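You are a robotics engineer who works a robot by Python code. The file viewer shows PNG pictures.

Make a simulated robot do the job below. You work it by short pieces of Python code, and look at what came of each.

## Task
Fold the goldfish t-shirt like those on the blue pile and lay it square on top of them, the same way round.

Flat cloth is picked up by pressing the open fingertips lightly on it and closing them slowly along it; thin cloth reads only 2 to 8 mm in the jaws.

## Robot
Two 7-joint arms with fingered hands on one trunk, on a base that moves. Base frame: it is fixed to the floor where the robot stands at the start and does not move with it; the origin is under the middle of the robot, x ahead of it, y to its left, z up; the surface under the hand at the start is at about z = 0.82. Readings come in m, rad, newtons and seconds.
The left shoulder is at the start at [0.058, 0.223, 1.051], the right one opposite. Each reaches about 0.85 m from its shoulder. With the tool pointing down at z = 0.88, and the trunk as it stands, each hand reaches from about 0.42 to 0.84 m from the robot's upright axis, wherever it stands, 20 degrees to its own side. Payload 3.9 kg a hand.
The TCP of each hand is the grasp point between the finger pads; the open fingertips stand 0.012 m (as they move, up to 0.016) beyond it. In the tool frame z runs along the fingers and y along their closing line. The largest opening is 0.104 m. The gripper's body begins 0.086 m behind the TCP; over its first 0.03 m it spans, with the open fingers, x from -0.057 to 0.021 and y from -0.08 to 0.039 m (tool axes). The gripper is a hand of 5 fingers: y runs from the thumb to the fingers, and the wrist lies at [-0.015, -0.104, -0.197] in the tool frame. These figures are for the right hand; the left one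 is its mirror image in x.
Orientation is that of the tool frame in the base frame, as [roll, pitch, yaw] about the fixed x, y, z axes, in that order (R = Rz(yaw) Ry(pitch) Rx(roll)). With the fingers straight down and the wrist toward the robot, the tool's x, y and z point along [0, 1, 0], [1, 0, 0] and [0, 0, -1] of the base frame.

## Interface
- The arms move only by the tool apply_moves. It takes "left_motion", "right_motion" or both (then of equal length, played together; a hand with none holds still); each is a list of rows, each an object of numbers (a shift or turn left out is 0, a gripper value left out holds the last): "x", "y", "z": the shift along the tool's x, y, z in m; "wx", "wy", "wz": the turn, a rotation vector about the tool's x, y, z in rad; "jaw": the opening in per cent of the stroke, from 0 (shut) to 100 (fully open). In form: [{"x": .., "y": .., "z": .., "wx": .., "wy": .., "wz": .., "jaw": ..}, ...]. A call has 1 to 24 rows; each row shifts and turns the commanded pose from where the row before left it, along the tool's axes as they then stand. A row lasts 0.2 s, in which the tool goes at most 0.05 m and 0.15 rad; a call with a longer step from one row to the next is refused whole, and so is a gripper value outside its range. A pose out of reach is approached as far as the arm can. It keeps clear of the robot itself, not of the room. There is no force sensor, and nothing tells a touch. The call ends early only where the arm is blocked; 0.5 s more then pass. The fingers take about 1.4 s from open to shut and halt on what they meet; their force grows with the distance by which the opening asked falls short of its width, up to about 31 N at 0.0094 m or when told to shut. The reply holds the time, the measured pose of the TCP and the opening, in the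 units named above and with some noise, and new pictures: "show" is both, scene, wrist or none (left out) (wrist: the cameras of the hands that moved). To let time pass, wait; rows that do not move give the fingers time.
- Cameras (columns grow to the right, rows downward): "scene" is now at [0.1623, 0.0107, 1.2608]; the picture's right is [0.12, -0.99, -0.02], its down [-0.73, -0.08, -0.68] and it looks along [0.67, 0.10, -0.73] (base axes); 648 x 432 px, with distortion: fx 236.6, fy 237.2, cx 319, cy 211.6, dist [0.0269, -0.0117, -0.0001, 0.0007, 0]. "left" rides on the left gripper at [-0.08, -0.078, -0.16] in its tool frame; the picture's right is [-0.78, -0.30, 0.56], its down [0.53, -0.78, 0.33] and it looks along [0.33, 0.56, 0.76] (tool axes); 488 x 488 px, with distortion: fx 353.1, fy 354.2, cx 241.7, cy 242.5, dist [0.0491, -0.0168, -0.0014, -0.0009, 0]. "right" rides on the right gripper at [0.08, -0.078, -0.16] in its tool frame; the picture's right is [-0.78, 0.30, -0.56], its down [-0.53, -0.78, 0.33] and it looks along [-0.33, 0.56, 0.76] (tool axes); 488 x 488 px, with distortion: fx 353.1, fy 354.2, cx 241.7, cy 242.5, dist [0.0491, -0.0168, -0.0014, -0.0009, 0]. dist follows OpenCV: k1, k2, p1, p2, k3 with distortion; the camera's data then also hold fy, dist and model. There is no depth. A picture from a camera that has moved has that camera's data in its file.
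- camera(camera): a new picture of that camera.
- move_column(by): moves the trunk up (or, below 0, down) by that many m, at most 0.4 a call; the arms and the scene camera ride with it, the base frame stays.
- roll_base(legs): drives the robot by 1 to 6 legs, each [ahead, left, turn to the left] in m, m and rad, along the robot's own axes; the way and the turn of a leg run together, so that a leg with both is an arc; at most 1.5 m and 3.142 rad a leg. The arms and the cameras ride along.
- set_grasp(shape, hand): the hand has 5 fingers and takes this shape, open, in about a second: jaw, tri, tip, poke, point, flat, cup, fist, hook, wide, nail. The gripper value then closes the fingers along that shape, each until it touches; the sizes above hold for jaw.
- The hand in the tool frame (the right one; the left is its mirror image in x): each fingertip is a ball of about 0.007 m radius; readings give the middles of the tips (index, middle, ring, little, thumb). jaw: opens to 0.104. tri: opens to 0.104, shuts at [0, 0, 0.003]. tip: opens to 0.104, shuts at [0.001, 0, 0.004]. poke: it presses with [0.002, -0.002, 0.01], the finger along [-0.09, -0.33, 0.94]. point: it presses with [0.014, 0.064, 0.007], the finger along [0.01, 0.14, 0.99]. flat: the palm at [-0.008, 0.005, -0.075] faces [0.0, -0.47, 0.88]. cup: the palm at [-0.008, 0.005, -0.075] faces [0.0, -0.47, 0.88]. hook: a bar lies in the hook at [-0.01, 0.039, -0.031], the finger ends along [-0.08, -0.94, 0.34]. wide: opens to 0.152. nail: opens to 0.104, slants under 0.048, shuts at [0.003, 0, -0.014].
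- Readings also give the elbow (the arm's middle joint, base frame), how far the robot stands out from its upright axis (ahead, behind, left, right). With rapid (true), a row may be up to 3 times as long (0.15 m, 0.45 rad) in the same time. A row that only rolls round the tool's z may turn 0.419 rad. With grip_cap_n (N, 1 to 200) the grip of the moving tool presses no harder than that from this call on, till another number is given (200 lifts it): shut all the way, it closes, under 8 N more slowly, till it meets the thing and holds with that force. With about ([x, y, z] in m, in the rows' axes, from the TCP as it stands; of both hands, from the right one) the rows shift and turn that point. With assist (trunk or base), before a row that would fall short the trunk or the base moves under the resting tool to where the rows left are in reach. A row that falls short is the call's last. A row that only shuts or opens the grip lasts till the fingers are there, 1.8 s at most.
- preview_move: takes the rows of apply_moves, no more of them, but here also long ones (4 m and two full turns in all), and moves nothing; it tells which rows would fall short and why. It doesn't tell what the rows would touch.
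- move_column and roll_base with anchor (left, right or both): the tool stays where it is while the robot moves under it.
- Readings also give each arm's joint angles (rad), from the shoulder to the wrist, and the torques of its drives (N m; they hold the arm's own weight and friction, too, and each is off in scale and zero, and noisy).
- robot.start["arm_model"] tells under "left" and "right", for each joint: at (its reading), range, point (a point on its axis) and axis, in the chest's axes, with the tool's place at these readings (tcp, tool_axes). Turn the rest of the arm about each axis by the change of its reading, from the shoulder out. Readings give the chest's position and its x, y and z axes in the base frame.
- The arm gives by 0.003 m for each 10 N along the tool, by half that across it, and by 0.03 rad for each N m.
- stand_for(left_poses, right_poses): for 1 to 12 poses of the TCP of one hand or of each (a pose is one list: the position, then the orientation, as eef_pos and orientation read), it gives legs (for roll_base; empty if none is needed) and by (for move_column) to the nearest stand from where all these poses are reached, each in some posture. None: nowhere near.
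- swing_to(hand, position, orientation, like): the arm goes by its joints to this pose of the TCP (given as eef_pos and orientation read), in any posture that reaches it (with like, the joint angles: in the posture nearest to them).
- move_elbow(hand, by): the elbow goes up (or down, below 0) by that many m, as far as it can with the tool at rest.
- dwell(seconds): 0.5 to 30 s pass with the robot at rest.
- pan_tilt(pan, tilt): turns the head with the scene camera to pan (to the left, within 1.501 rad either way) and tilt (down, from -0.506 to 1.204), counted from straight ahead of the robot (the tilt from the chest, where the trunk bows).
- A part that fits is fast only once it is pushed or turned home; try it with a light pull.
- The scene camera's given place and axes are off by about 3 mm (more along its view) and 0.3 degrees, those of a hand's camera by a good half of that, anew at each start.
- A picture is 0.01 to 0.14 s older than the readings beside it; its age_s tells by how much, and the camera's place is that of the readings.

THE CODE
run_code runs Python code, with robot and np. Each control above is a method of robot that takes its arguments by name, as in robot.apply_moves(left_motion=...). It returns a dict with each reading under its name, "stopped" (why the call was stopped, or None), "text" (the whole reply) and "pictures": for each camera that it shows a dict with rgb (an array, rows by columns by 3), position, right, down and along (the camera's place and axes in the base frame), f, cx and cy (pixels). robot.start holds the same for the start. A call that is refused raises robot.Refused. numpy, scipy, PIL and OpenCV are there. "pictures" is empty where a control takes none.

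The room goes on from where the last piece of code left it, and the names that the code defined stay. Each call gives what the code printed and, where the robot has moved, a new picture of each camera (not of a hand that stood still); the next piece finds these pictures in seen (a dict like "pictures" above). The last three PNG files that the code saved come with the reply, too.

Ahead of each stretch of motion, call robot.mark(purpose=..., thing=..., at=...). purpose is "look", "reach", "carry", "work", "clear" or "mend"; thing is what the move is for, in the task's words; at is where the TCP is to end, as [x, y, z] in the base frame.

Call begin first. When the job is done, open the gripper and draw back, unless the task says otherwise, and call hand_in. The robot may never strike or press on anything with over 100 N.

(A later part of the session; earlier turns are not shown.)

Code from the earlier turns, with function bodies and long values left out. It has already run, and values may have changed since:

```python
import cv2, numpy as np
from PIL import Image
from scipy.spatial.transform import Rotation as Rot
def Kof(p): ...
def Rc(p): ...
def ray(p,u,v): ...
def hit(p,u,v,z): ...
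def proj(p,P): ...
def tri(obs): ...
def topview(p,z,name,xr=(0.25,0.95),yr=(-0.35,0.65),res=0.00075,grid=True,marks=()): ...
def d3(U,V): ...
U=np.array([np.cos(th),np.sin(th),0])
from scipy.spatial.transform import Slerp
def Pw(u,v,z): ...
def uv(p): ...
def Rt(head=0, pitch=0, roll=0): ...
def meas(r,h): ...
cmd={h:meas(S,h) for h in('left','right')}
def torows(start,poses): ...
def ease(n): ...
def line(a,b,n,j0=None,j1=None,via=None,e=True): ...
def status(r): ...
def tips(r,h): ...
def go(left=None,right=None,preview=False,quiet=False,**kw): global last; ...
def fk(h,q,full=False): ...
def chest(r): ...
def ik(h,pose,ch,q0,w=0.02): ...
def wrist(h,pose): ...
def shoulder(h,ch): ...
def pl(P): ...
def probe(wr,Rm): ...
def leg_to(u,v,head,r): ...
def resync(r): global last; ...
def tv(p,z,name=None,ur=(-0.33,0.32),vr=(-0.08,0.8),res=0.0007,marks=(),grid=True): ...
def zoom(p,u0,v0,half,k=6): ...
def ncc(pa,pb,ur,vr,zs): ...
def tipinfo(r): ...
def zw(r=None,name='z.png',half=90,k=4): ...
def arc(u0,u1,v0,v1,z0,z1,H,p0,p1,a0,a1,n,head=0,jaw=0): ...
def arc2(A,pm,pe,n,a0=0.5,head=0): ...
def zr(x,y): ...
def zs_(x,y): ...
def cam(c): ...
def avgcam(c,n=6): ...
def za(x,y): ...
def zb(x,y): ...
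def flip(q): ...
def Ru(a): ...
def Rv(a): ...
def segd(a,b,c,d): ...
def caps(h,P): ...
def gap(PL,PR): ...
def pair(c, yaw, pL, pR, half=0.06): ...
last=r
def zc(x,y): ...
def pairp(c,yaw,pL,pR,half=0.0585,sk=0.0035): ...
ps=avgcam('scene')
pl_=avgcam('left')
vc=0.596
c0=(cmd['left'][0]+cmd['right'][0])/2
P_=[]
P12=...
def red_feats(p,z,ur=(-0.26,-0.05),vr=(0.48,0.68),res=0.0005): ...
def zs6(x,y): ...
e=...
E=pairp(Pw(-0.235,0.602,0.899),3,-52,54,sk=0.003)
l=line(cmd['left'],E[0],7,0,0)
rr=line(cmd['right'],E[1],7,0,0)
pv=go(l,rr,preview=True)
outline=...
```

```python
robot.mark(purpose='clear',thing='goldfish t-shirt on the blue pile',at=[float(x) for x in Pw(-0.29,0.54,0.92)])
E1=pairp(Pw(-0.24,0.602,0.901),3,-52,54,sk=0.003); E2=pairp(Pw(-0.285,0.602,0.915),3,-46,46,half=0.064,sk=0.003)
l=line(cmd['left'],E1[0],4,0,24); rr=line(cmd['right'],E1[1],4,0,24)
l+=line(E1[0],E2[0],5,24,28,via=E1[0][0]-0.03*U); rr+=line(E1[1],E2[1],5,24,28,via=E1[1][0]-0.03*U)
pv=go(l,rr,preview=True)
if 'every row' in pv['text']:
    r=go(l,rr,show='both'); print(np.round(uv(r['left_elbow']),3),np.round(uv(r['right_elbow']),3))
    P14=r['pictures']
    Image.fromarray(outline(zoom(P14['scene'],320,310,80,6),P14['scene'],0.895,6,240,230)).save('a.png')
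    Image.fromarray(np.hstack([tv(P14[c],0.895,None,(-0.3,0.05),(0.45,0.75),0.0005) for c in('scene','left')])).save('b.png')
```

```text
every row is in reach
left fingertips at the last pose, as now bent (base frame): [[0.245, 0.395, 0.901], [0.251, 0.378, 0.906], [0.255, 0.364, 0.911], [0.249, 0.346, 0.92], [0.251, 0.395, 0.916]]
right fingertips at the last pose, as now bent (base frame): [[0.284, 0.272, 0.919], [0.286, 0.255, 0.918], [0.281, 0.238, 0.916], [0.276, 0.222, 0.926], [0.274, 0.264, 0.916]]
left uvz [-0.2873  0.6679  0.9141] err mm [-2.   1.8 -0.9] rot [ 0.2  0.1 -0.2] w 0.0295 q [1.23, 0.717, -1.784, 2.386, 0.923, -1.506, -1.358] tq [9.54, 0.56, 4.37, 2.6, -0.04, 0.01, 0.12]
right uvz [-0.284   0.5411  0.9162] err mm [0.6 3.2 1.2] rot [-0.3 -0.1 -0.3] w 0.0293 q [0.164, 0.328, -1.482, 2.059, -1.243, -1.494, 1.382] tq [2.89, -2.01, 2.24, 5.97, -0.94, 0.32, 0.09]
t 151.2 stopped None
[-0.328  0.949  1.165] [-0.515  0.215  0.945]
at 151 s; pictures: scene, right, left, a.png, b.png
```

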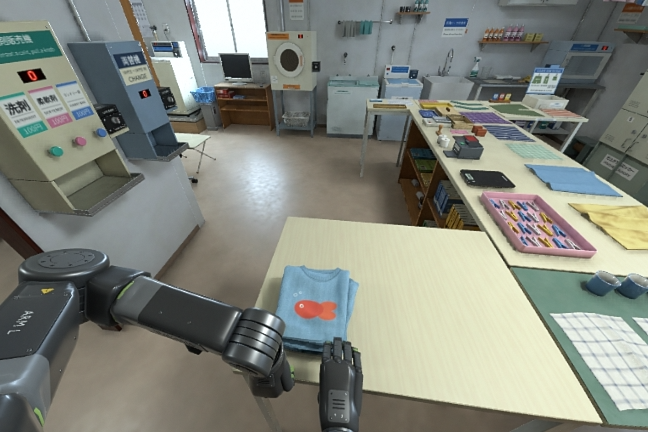

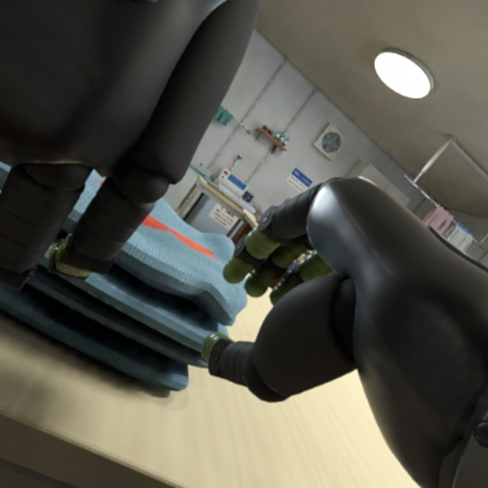

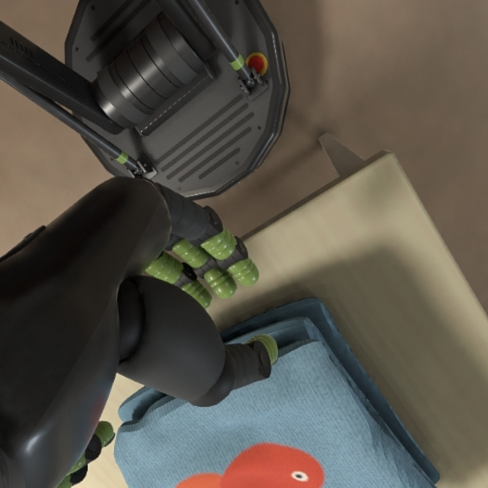

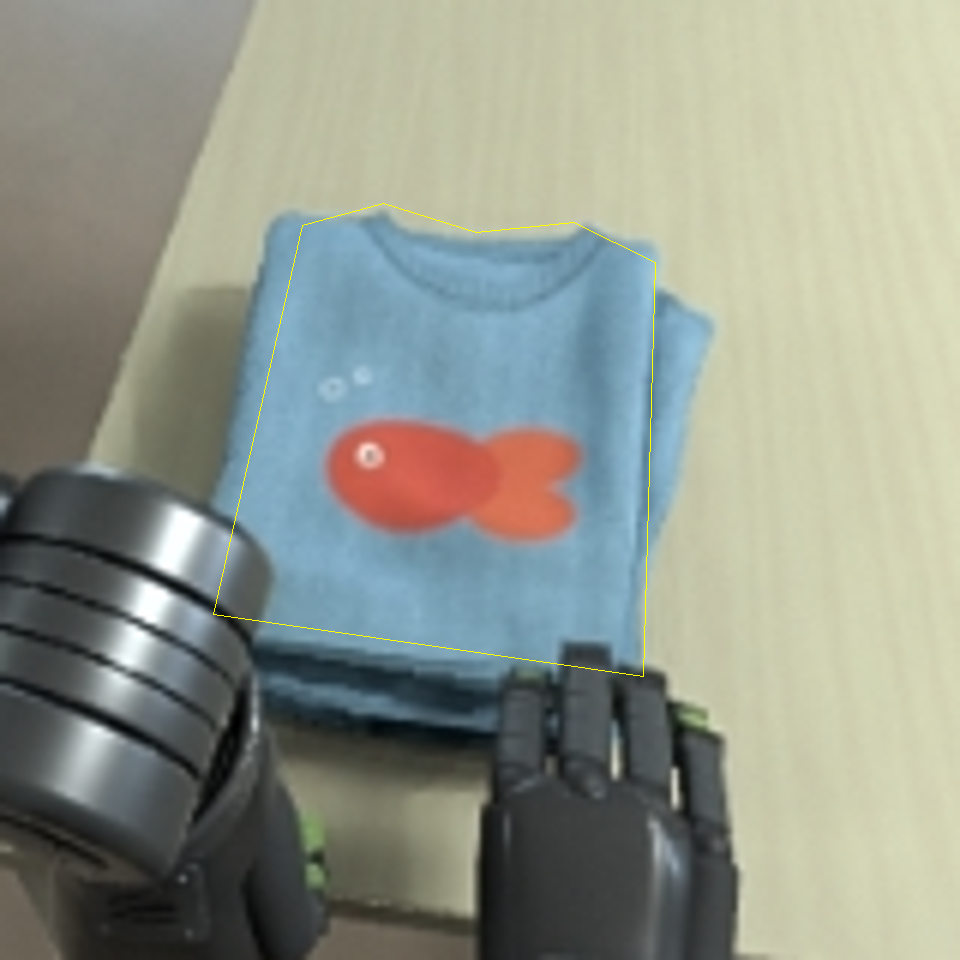

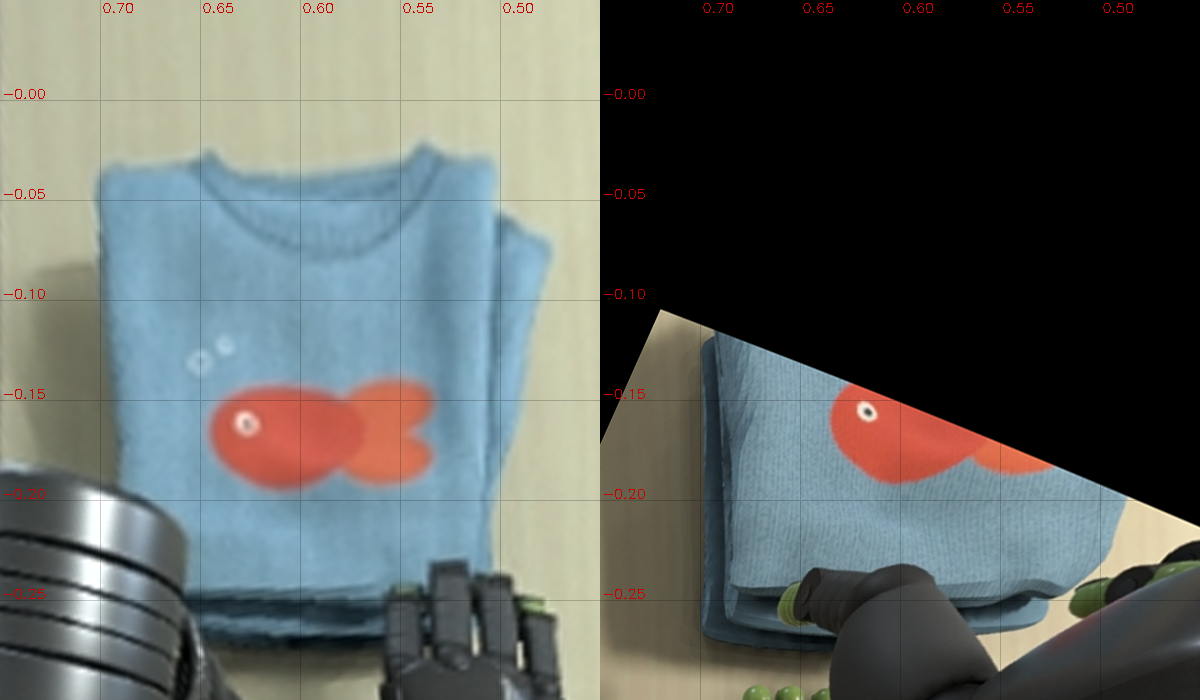

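```python
robot.mark(purpose='reach',thing='goldfish t-shirt, sides that overhang the pile',at=[float(x) for x in Pw(-0.08,0.455,0.89)])
ML=(Pw(-0.22,0.72,0.97),Rt(-135,-18)); MR=(Pw(-0.22,0.48,0.97),Rt(25,10))
HL=(Pw(-0.06,0.745,0.93),Rt(-90,0)); HR=(Pw(-0.075,0.435,0.93),Rt(85,0))
def thru(a,m,b,n,j0,j1):
    sl=Slerp([0,0.5,1],Rot.from_matrix([a[1],m[1],b[1]])); via=2*m[0]-(a[0]+b[0])/2
    return [((1-t)**2*a[0]+2*t*(1-t)*via+t*t*b[0],sl(min(t,1)).as_matrix(),j0+(j1-j0)*t) for t in ease(n)]
l=thru(cmd['left'],ML,HL,17,28,5); rr=thru(cmd['right'],MR,HR,17,28,5)
q=np.array(r['right_joint angles']); ch=chest(r)
for P in rr[1::3]:
    q,e1,e2,el=ik('right',P,ch,q); print(np.round(q,2),np.round(uv(el),2),np.round(uv(P[0]),3))
print(min(gap(a,b) for a,b in zip(l,rr)))
pv=go(l,rr,preview=True)
if 'every row' in pv['text']:
    r=go(l,rr,show='both'); print(np.round(uv(r['left_elbow']),3),np.round(uv(r['right_elbow']),3))
    P15=r['pictures']
    Image.fromarray(np.hstack([tv(P15[c],0.89,None,(-0.27,0.03),(0.43,0.76),0.0005) for c in('left','right')])).save('b.png')
    Image.fromarray(np.hstack([np.array(Image.fromarray(P15[c]['rgb']).resize((976,976),Image.BICUBIC)) for c in('left','right')])).save('a.png')
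```

```text
[ 0.2   0.39 -1.44  2.2  -1.06 -1.47  1.27] [-0.51  0.2   0.95] [-0.28   0.528  0.929]
[ 0.35  0.48 -1.31  2.4  -0.57 -1.51  1.06] [-0.46  0.17  0.98] [-0.263  0.508  0.954]
[ 0.57  0.57 -1.06  2.39  0.15 -1.49  0.88] [-0.41  0.14  1.02] [-0.228  0.484  0.969]
[ 0.73  0.7  -0.95  2.13  0.78 -1.17  0.33] [-0.39  0.1   1.07] [-0.176  0.462  0.966]
[ 0.83  0.61 -0.89  1.73  1.25 -1.17 -0.41] [-0.36  0.13  1.08] [-0.119  0.445  0.949]
[ 0.93  0.47 -0.89  1.34  1.43 -1.32 -0.88] [-0.32  0.17  1.09] [-0.075  0.435  0.93 ]
(np.float64(0.052), 'palm', 'palm')
every row is in reach
left fingertips at the last pose, as now bent (base frame): [[0.459, 0.481, 0.925], [0.476, 0.482, 0.925], [0.493, 0.485, 0.929], [0.508, 0.485, 0.941], [0.459, 0.524, 0.926]]
right fingertips at the last pose, as now bent (base frame): [[0.488, 0.214, 0.926], [0.505, 0.216, 0.926], [0.522, 0.217, 0.929], [0.537, 0.22, 0.942], [0.497, 0.171, 0.927]]
Traceback (most recent call last):
  File "code75", line 15, in <module>
    r=go(l,rr,show='both'); print(np.round(uv(r['left_elbow']),3),np.round(uv(r['right_elbow']),3))
  File "code5", line 44, in go
    r=robot.apply_moves(**a,**kw); last=r
Refused: row 10 steps farther than a row can; nothing moved
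at 151 s; pictures: scene
```

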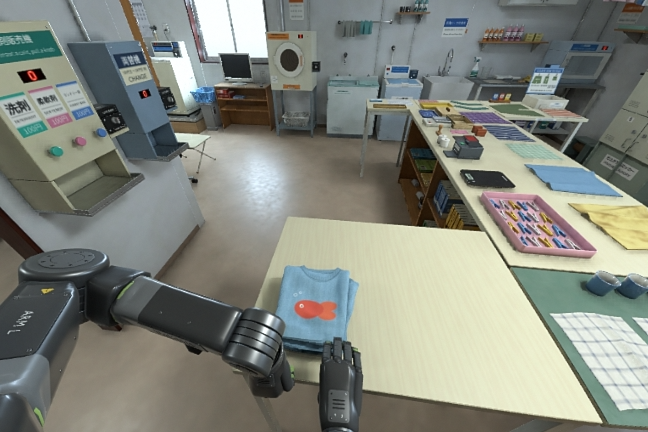

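```python
l=thru(cmd['left'],ML,HL,20,28,5); rr=thru(cmd['right'],MR,HR,20,28,5)
r=go(l,rr,show='both'); print(np.round(uv(r['left_elbow']),3),np.round(uv(r['right_elbow']),3))
P15=r['pictures']
Image.fromarray(np.hstack([tv(P15[c],0.89,None,(-0.27,0.03),(0.43,0.76),0.0005) for c in('left','right')])).save('b.png')
Image.fromarray(np.hstack([np.array(Image.fromarray(P15[c]['rgb']).resize((976,976),Image.BICUBIC)) for c in('left','right')])).save('a.png')
```

```text
left uvz [-0.0613  0.7488  0.9289] err mm [-1.3  3.8 -1.1] rot [-0.   0.2  0.2] w 0.0063 q [1.204, 0.742, -1.34, 1.169, 1.958, -1.223, -1.309] tq [15.23, 2.83, 5.75, 1.7, 0.75, 0.25, 0.1]
right uvz [-0.073   0.4367  0.9303] err mm [2.  1.7 0.3] rot [-0.2 -0.2 -0.1] w 0.0079 q [0.993, 0.51, -1.007, 1.361, 1.496, -1.243, -0.86] tq [11.62, 0.63, 5.13, 3.65, 0.41, 0.45, 0.11]
t 156.4 stopped None
[-0.332  0.955  1.172] [-0.316  0.158  1.106]
at 156 s; pictures: scene, right, left, b.png, a.png
```

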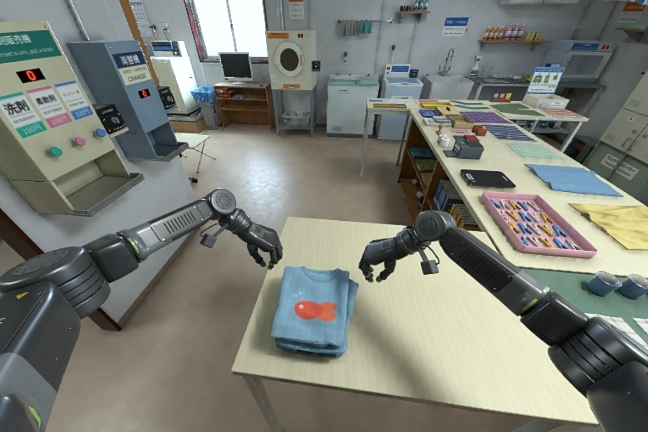

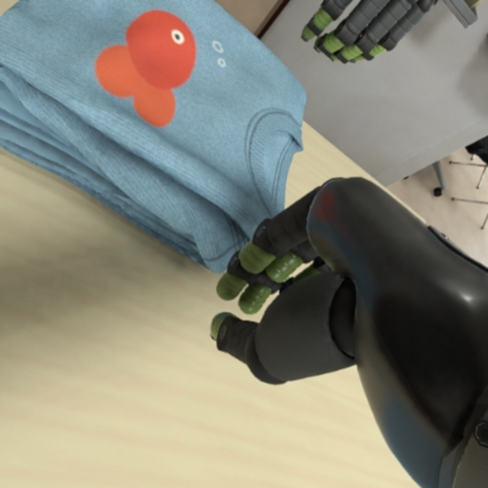

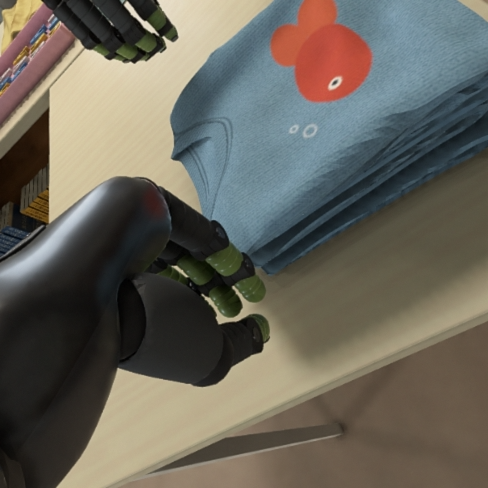

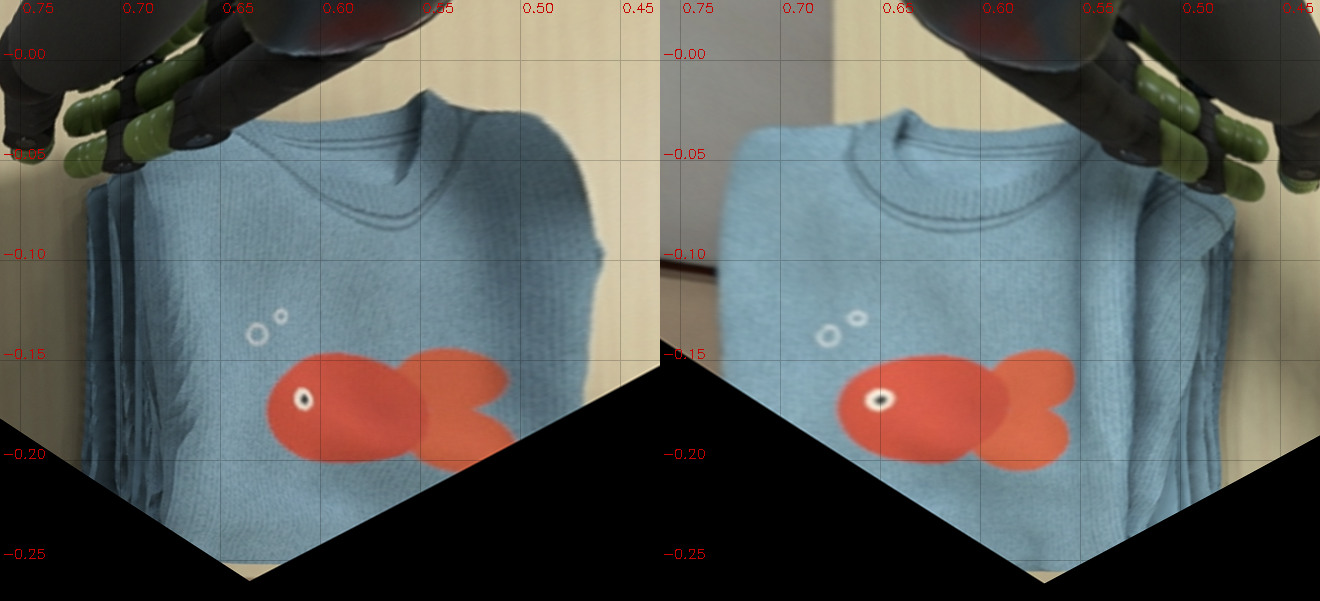

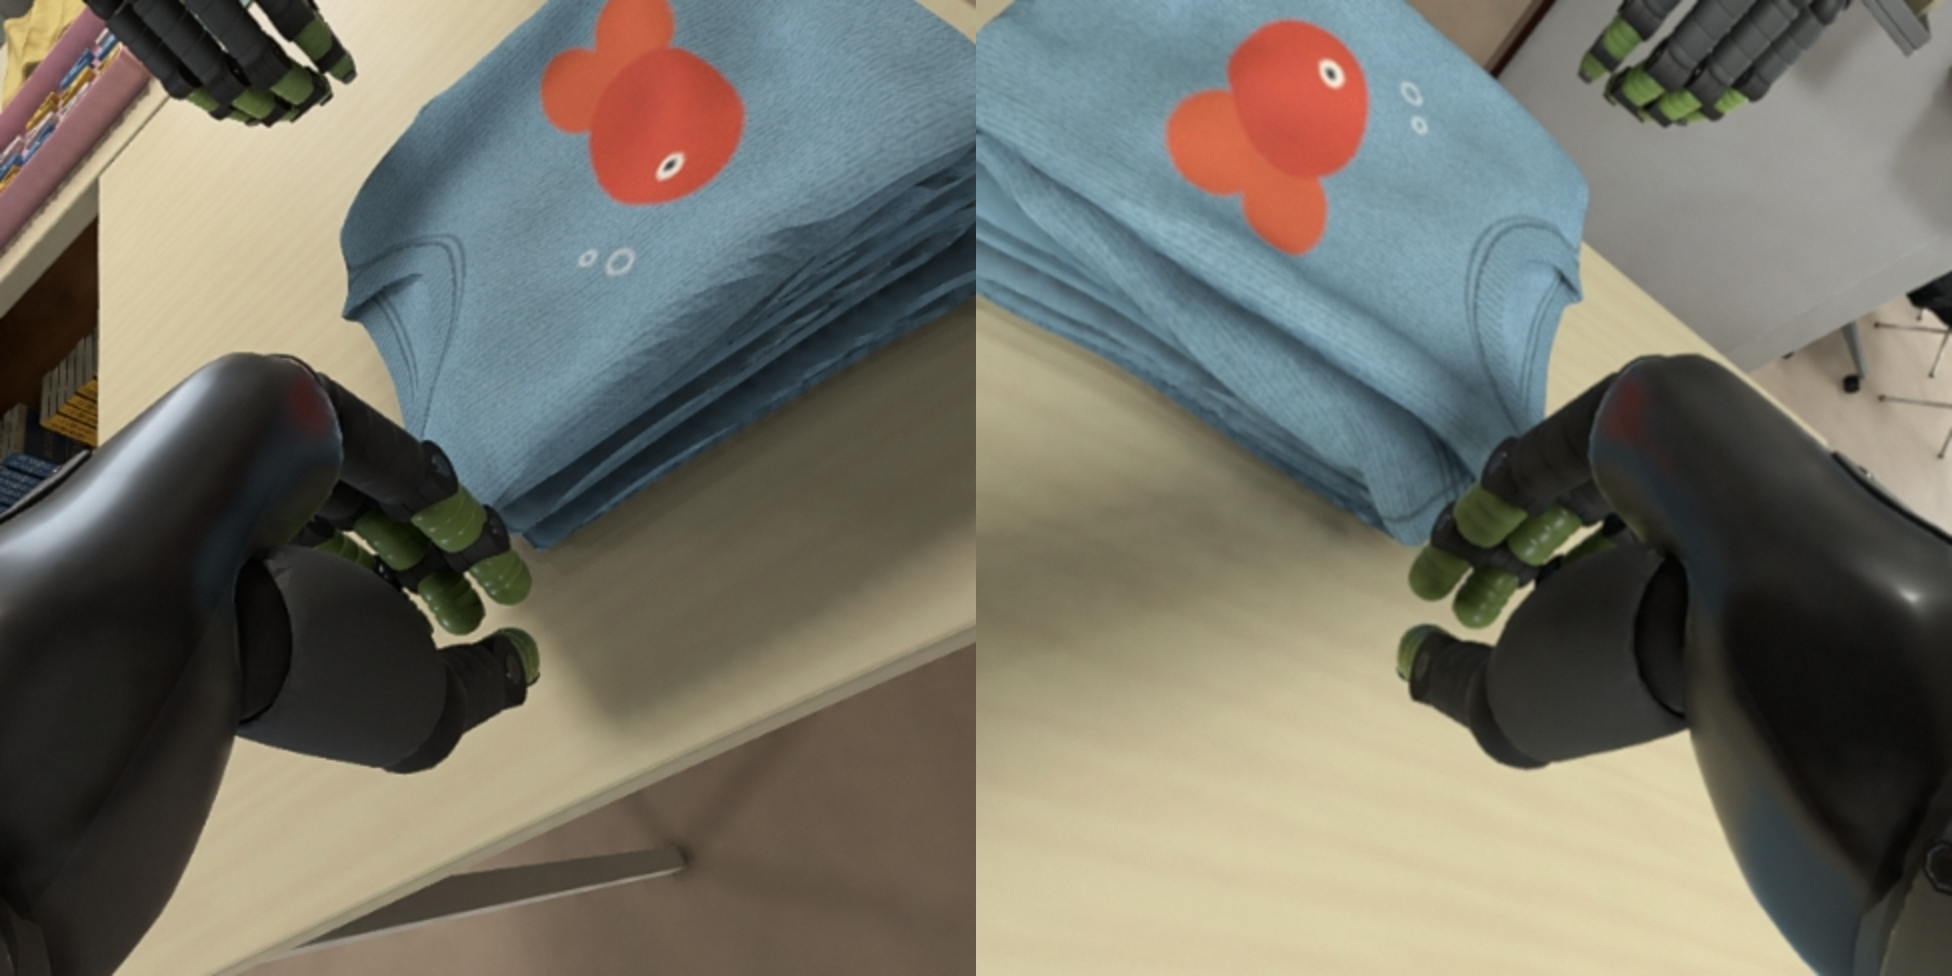

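```python
ps=avgcam('scene'); pl_=avgcam('left'); pr=avgcam('right')
Image.fromarray(np.array(Image.fromarray(pr['rgb'][40:300,0:320]).resize((1600,1300),Image.BICUBIC))).save('a.png')
Image.fromarray(np.array(Image.fromarray(pl_['rgb'][30:300,200:488]).resize((1440,1350),Image.BICUBIC))).save('b.png')
Image.fromarray(outline(zoom(ps,316,312,56,10),ps,0.89,10,260,256)).save('c.png')
for nm,a,b in (('eye',(334.5,82.5),(177.5,36.5)),('bubble',(309.5,130.5),(217.5,46.5)),('bubble2',(293.5,129),(221.5,62.5)),('collar L tip',None,None)):
    if a: X,e=tri([(pl_,*a),(pr,*b)]); print(nm,np.round(uv(X),4),e)
```

```text
eye [-0.168   0.6265  0.9067] [array([ 1.1, -1. ]), array([0.9, 0.9])]
bubble [-0.1386  0.6488  0.9076] [array([ 1.5, -1.1]), array([1.2, 0.9])]
bubble2 [-0.1302  0.6373  0.9065] [array([ 1.5, -0.9]), array([1.2, 0.9])]
at 156 s; pictures: a.png, b.png, c.png
```

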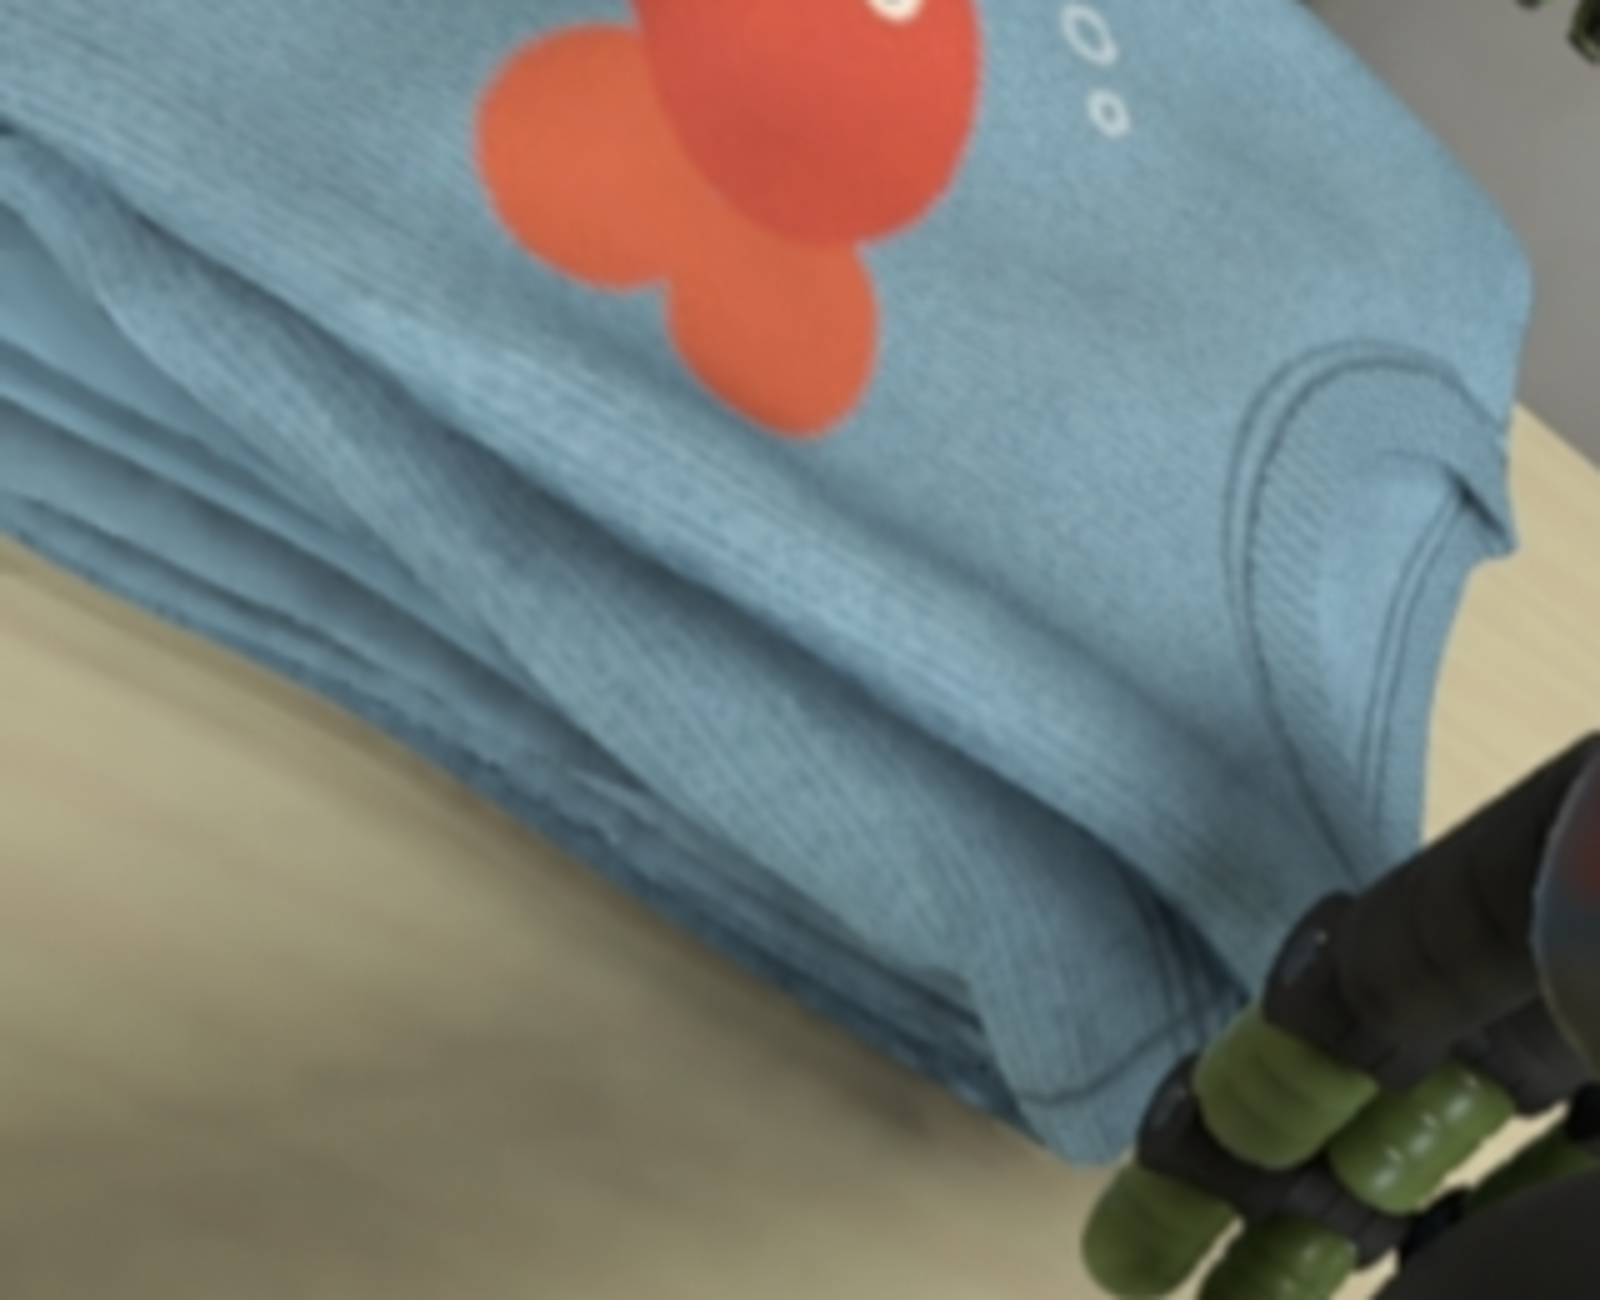

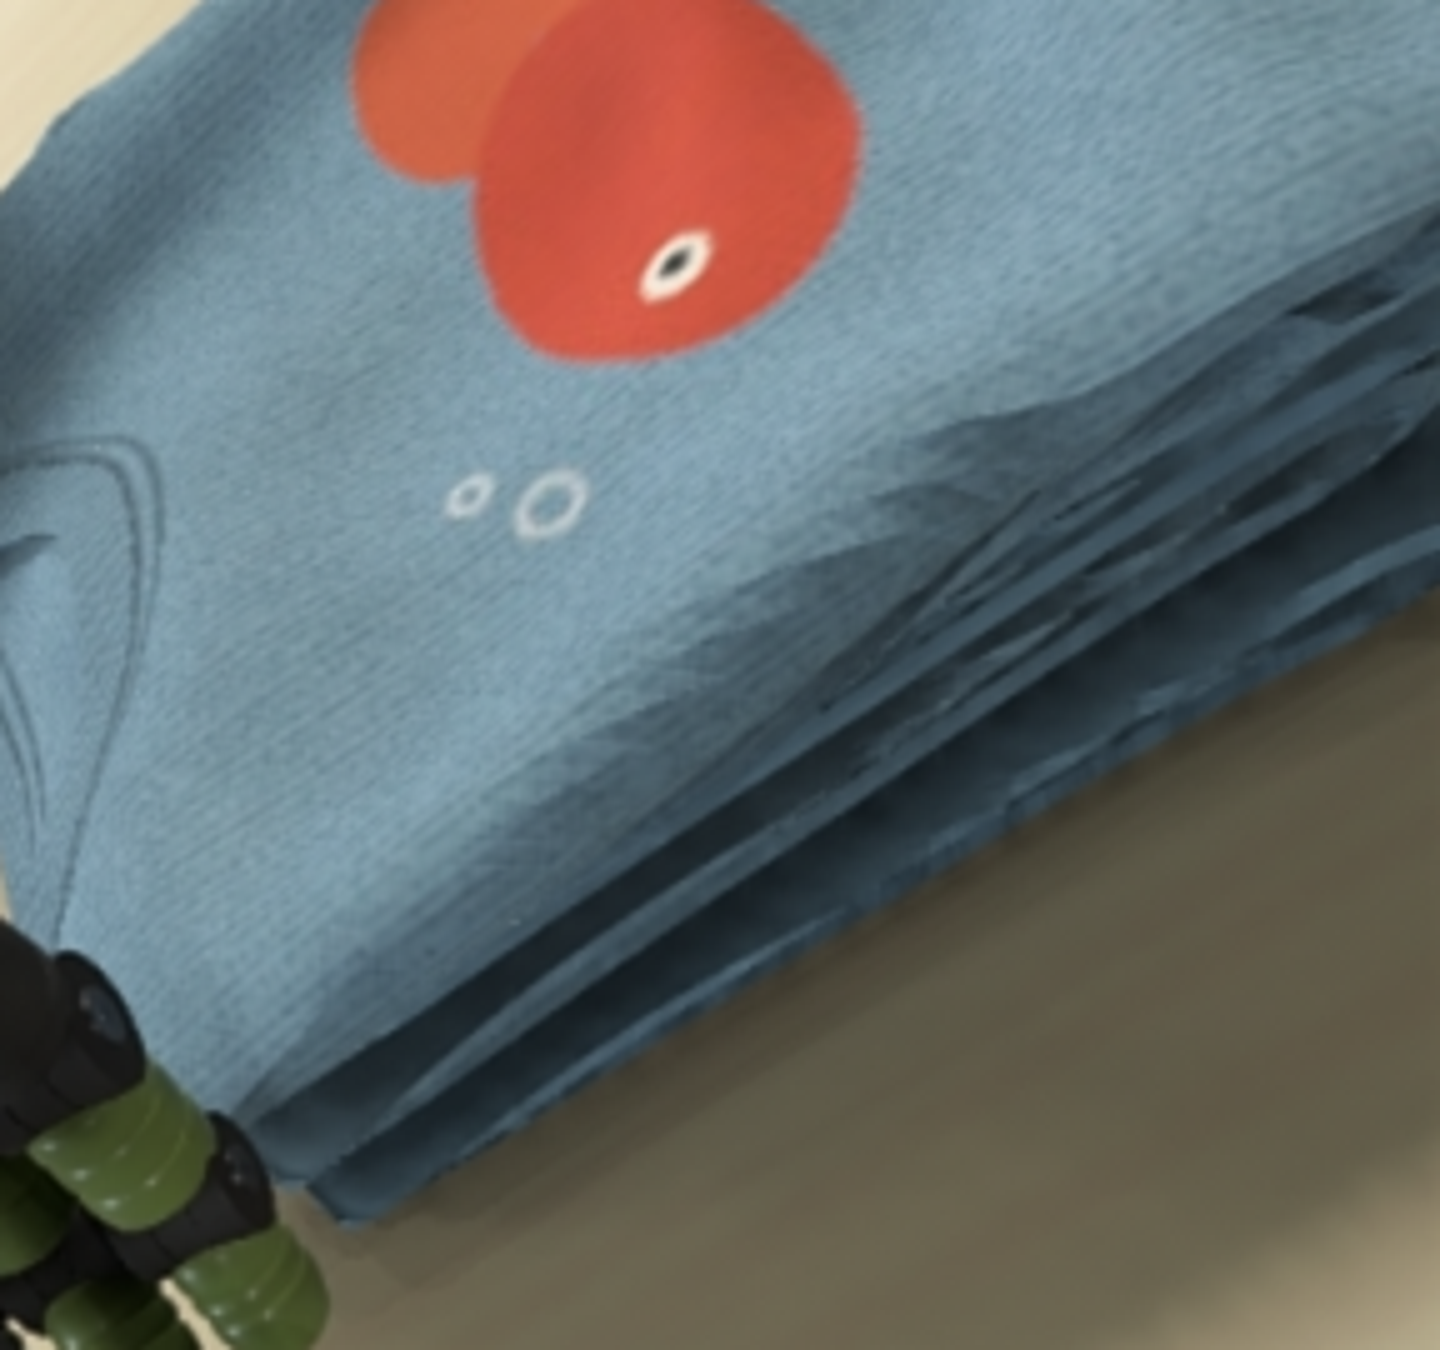

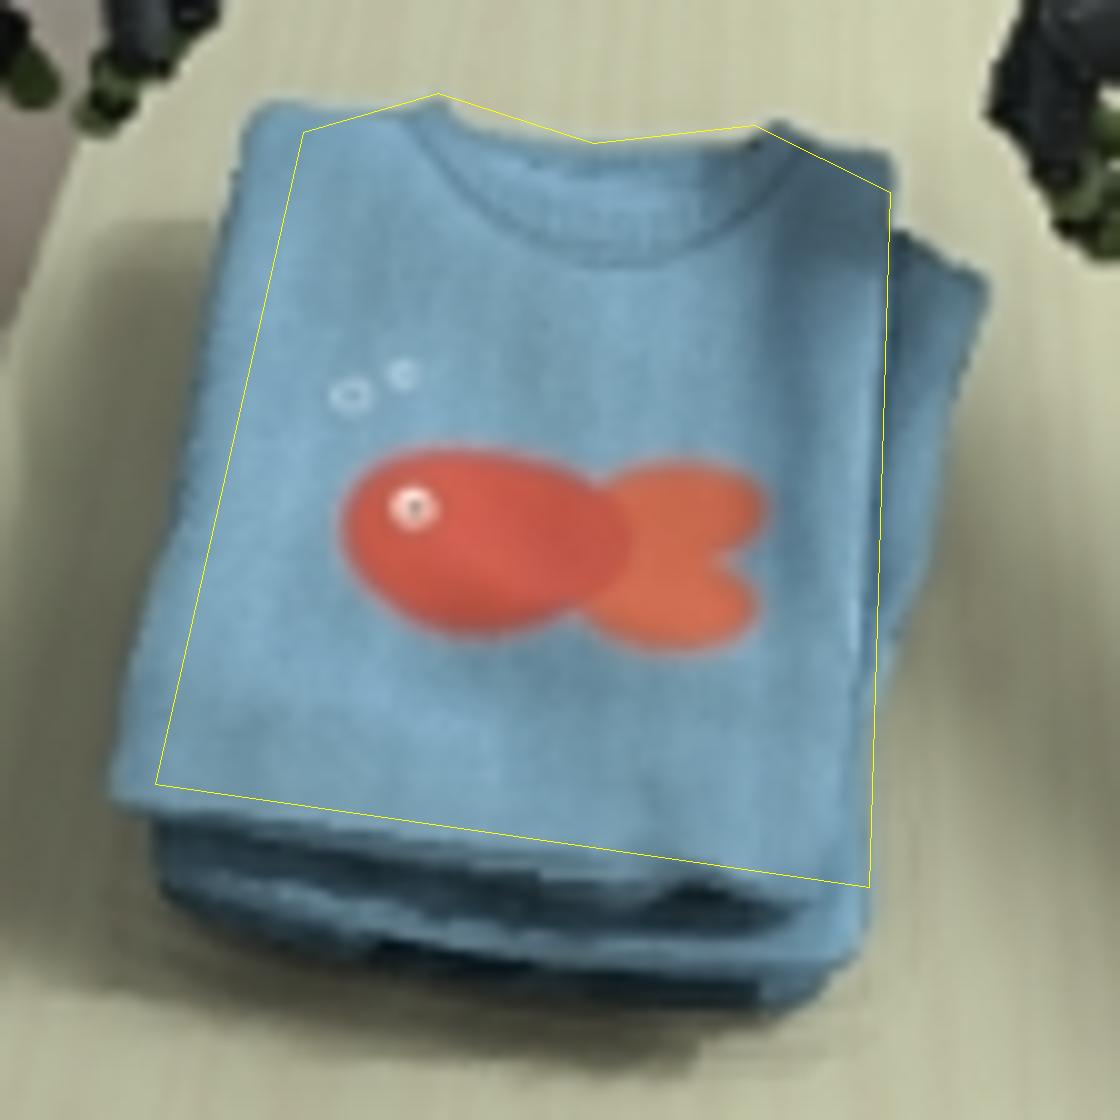

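```python
def zs10(x,y): return (260+(x+.5)/10-.5,256+(y+.5)/10-.5)
X,e=tri([(pr,217,272.5),(ps,*zs10(985,288))]); print('hem corner',np.round(uv(X),4),e)
# edges: cut the side camera's rays with the scene camera's outline
def edge_pt(p,px,poly):
    best=None
    for z in np.arange(0.85,0.93,0.0005):
        X=hit(p,*px,z); q=proj(ps,X)[0]
        d=min(np.linalg.norm(q-(a+(b-a)*np.clip((q-a)@(b-a)/((b-a)@(b-a)),0,1))) for a,b in zip(poly[:-1],poly[1:]))
        if best is None or d<best[0]: best=(d,X)
    return np.round(uv(best[1]),4),round(best[0],2)
hemline=np.array([zs10(*a) for a in((985,295),(955,420),(930,570),(890,665),(875,720))])
for px in ((195,240),(160,218),(120,190),(80,152),(30,110)): print('hem edge',edge_pt(pr,px,hemline))
lline=np.array([zs10(*a) for a in((250,115),(215,310),(180,520),(135,640),(110,795))])
for px in ((252,252),(300,222),(350,186),(400,150),(460,100)): print('left edge',edge_pt(pl_,px,lline))
rline=np.array([zs10(*a) for a in((893,160),(888,400),(870,600),(862,720))])
for px in ((232,217),(190,187),(140,158),(90,125),(30,85)): print('upper right edge',edge_pt(pr,px,rline))
```

```text
hem corner [-0.0717  0.4743  0.8898] [array([ 1.8, -0.2]), array([0.1, 0.4])]
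hem edge (array([-0.1001,  0.4797,  0.903 ]), np.float64(0.01))
hem edge (array([-0.1246,  0.4846,  0.8975]), np.float64(0.0))
hem edge (array([-0.1528,  0.4887,  0.8965]), np.float64(0.04))
hem edge (array([-0.1813,  0.4966,  0.8985]), np.float64(0.02))
hem edge (array([-0.2108,  0.5   ,  0.904 ]), np.float64(2.11))
left edge (array([-0.0632,  0.6986,  0.899 ]), np.float64(0.05))
left edge (array([-0.1007,  0.6959,  0.893 ]), np.float64(0.04))
left edge (array([-0.1391,  0.6924,  0.8905]), np.float64(0.01))
left edge (array([-0.174 ,  0.6897,  0.889 ]), np.float64(0.03))
left edge (array([-0.2107,  0.6898,  0.897 ]), np.float64(0.08))
upper right edge (array([-0.0845,  0.5036,  0.9125]), np.float64(0.04))
upper right edge (array([-0.1192,  0.5033,  0.9165]), np.float64(0.06))
upper right edge (array([-0.1524,  0.5046,  0.913 ]), np.float64(0.03))
upper right edge (array([-0.1831,  0.5062,  0.9125]), np.float64(0.01))
upper right edge (array([-0.2148,  0.5057,  0.915 ]), np.float64(0.9))
at 156 s; pictures: none, as the robot has not moved
```

```python
ps=avgcam('scene'); pl=avgcam('left'); pr=avgcam('right')
Image.fromarray(outline(zoom(ps,316,312,56,10),ps,0.89,10,260,256)).save('a.png')
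Image.fromarray(np.hstack([np.array(Image.fromarray(p['rgb']).resize((976,976),Image.BICUBIC)) for p in (pl,pr)])).save('b.png')
Image.fromarray(ps['rgb']).resize((1296,864),Image.BICUBIC).save('c.png')
for p in (ps,pl,pr): print(uv(p['position']))
tipinfo(last)
```

```text
[-0.50025424  0.53542345  1.4822    ]
[-0.14238554  0.82591792  1.0889    ]
[-0.16170568  0.36784205  1.0905    ]
left [[-0.0671, 0.7389, 0.9251], [-0.0506, 0.7398, 0.9243], [-0.0343, 0.7383, 0.9289], [-0.0614, 0.76, 0.9253]] tool z [0.0038, 0.0046, -0.0001, -0.0122, 0.0036]
right [[-0.0782, 0.4478, 0.9262], [-0.0615, 0.4454, 0.9264], [-0.0439, 0.4439, 0.9303], [-0.0737, 0.4261, 0.9271]] tool z [0.004, 0.0039, 0.0001, -0.0119, 0.0032]
at 156 s; pictures: a.png, b.png, c.png
```

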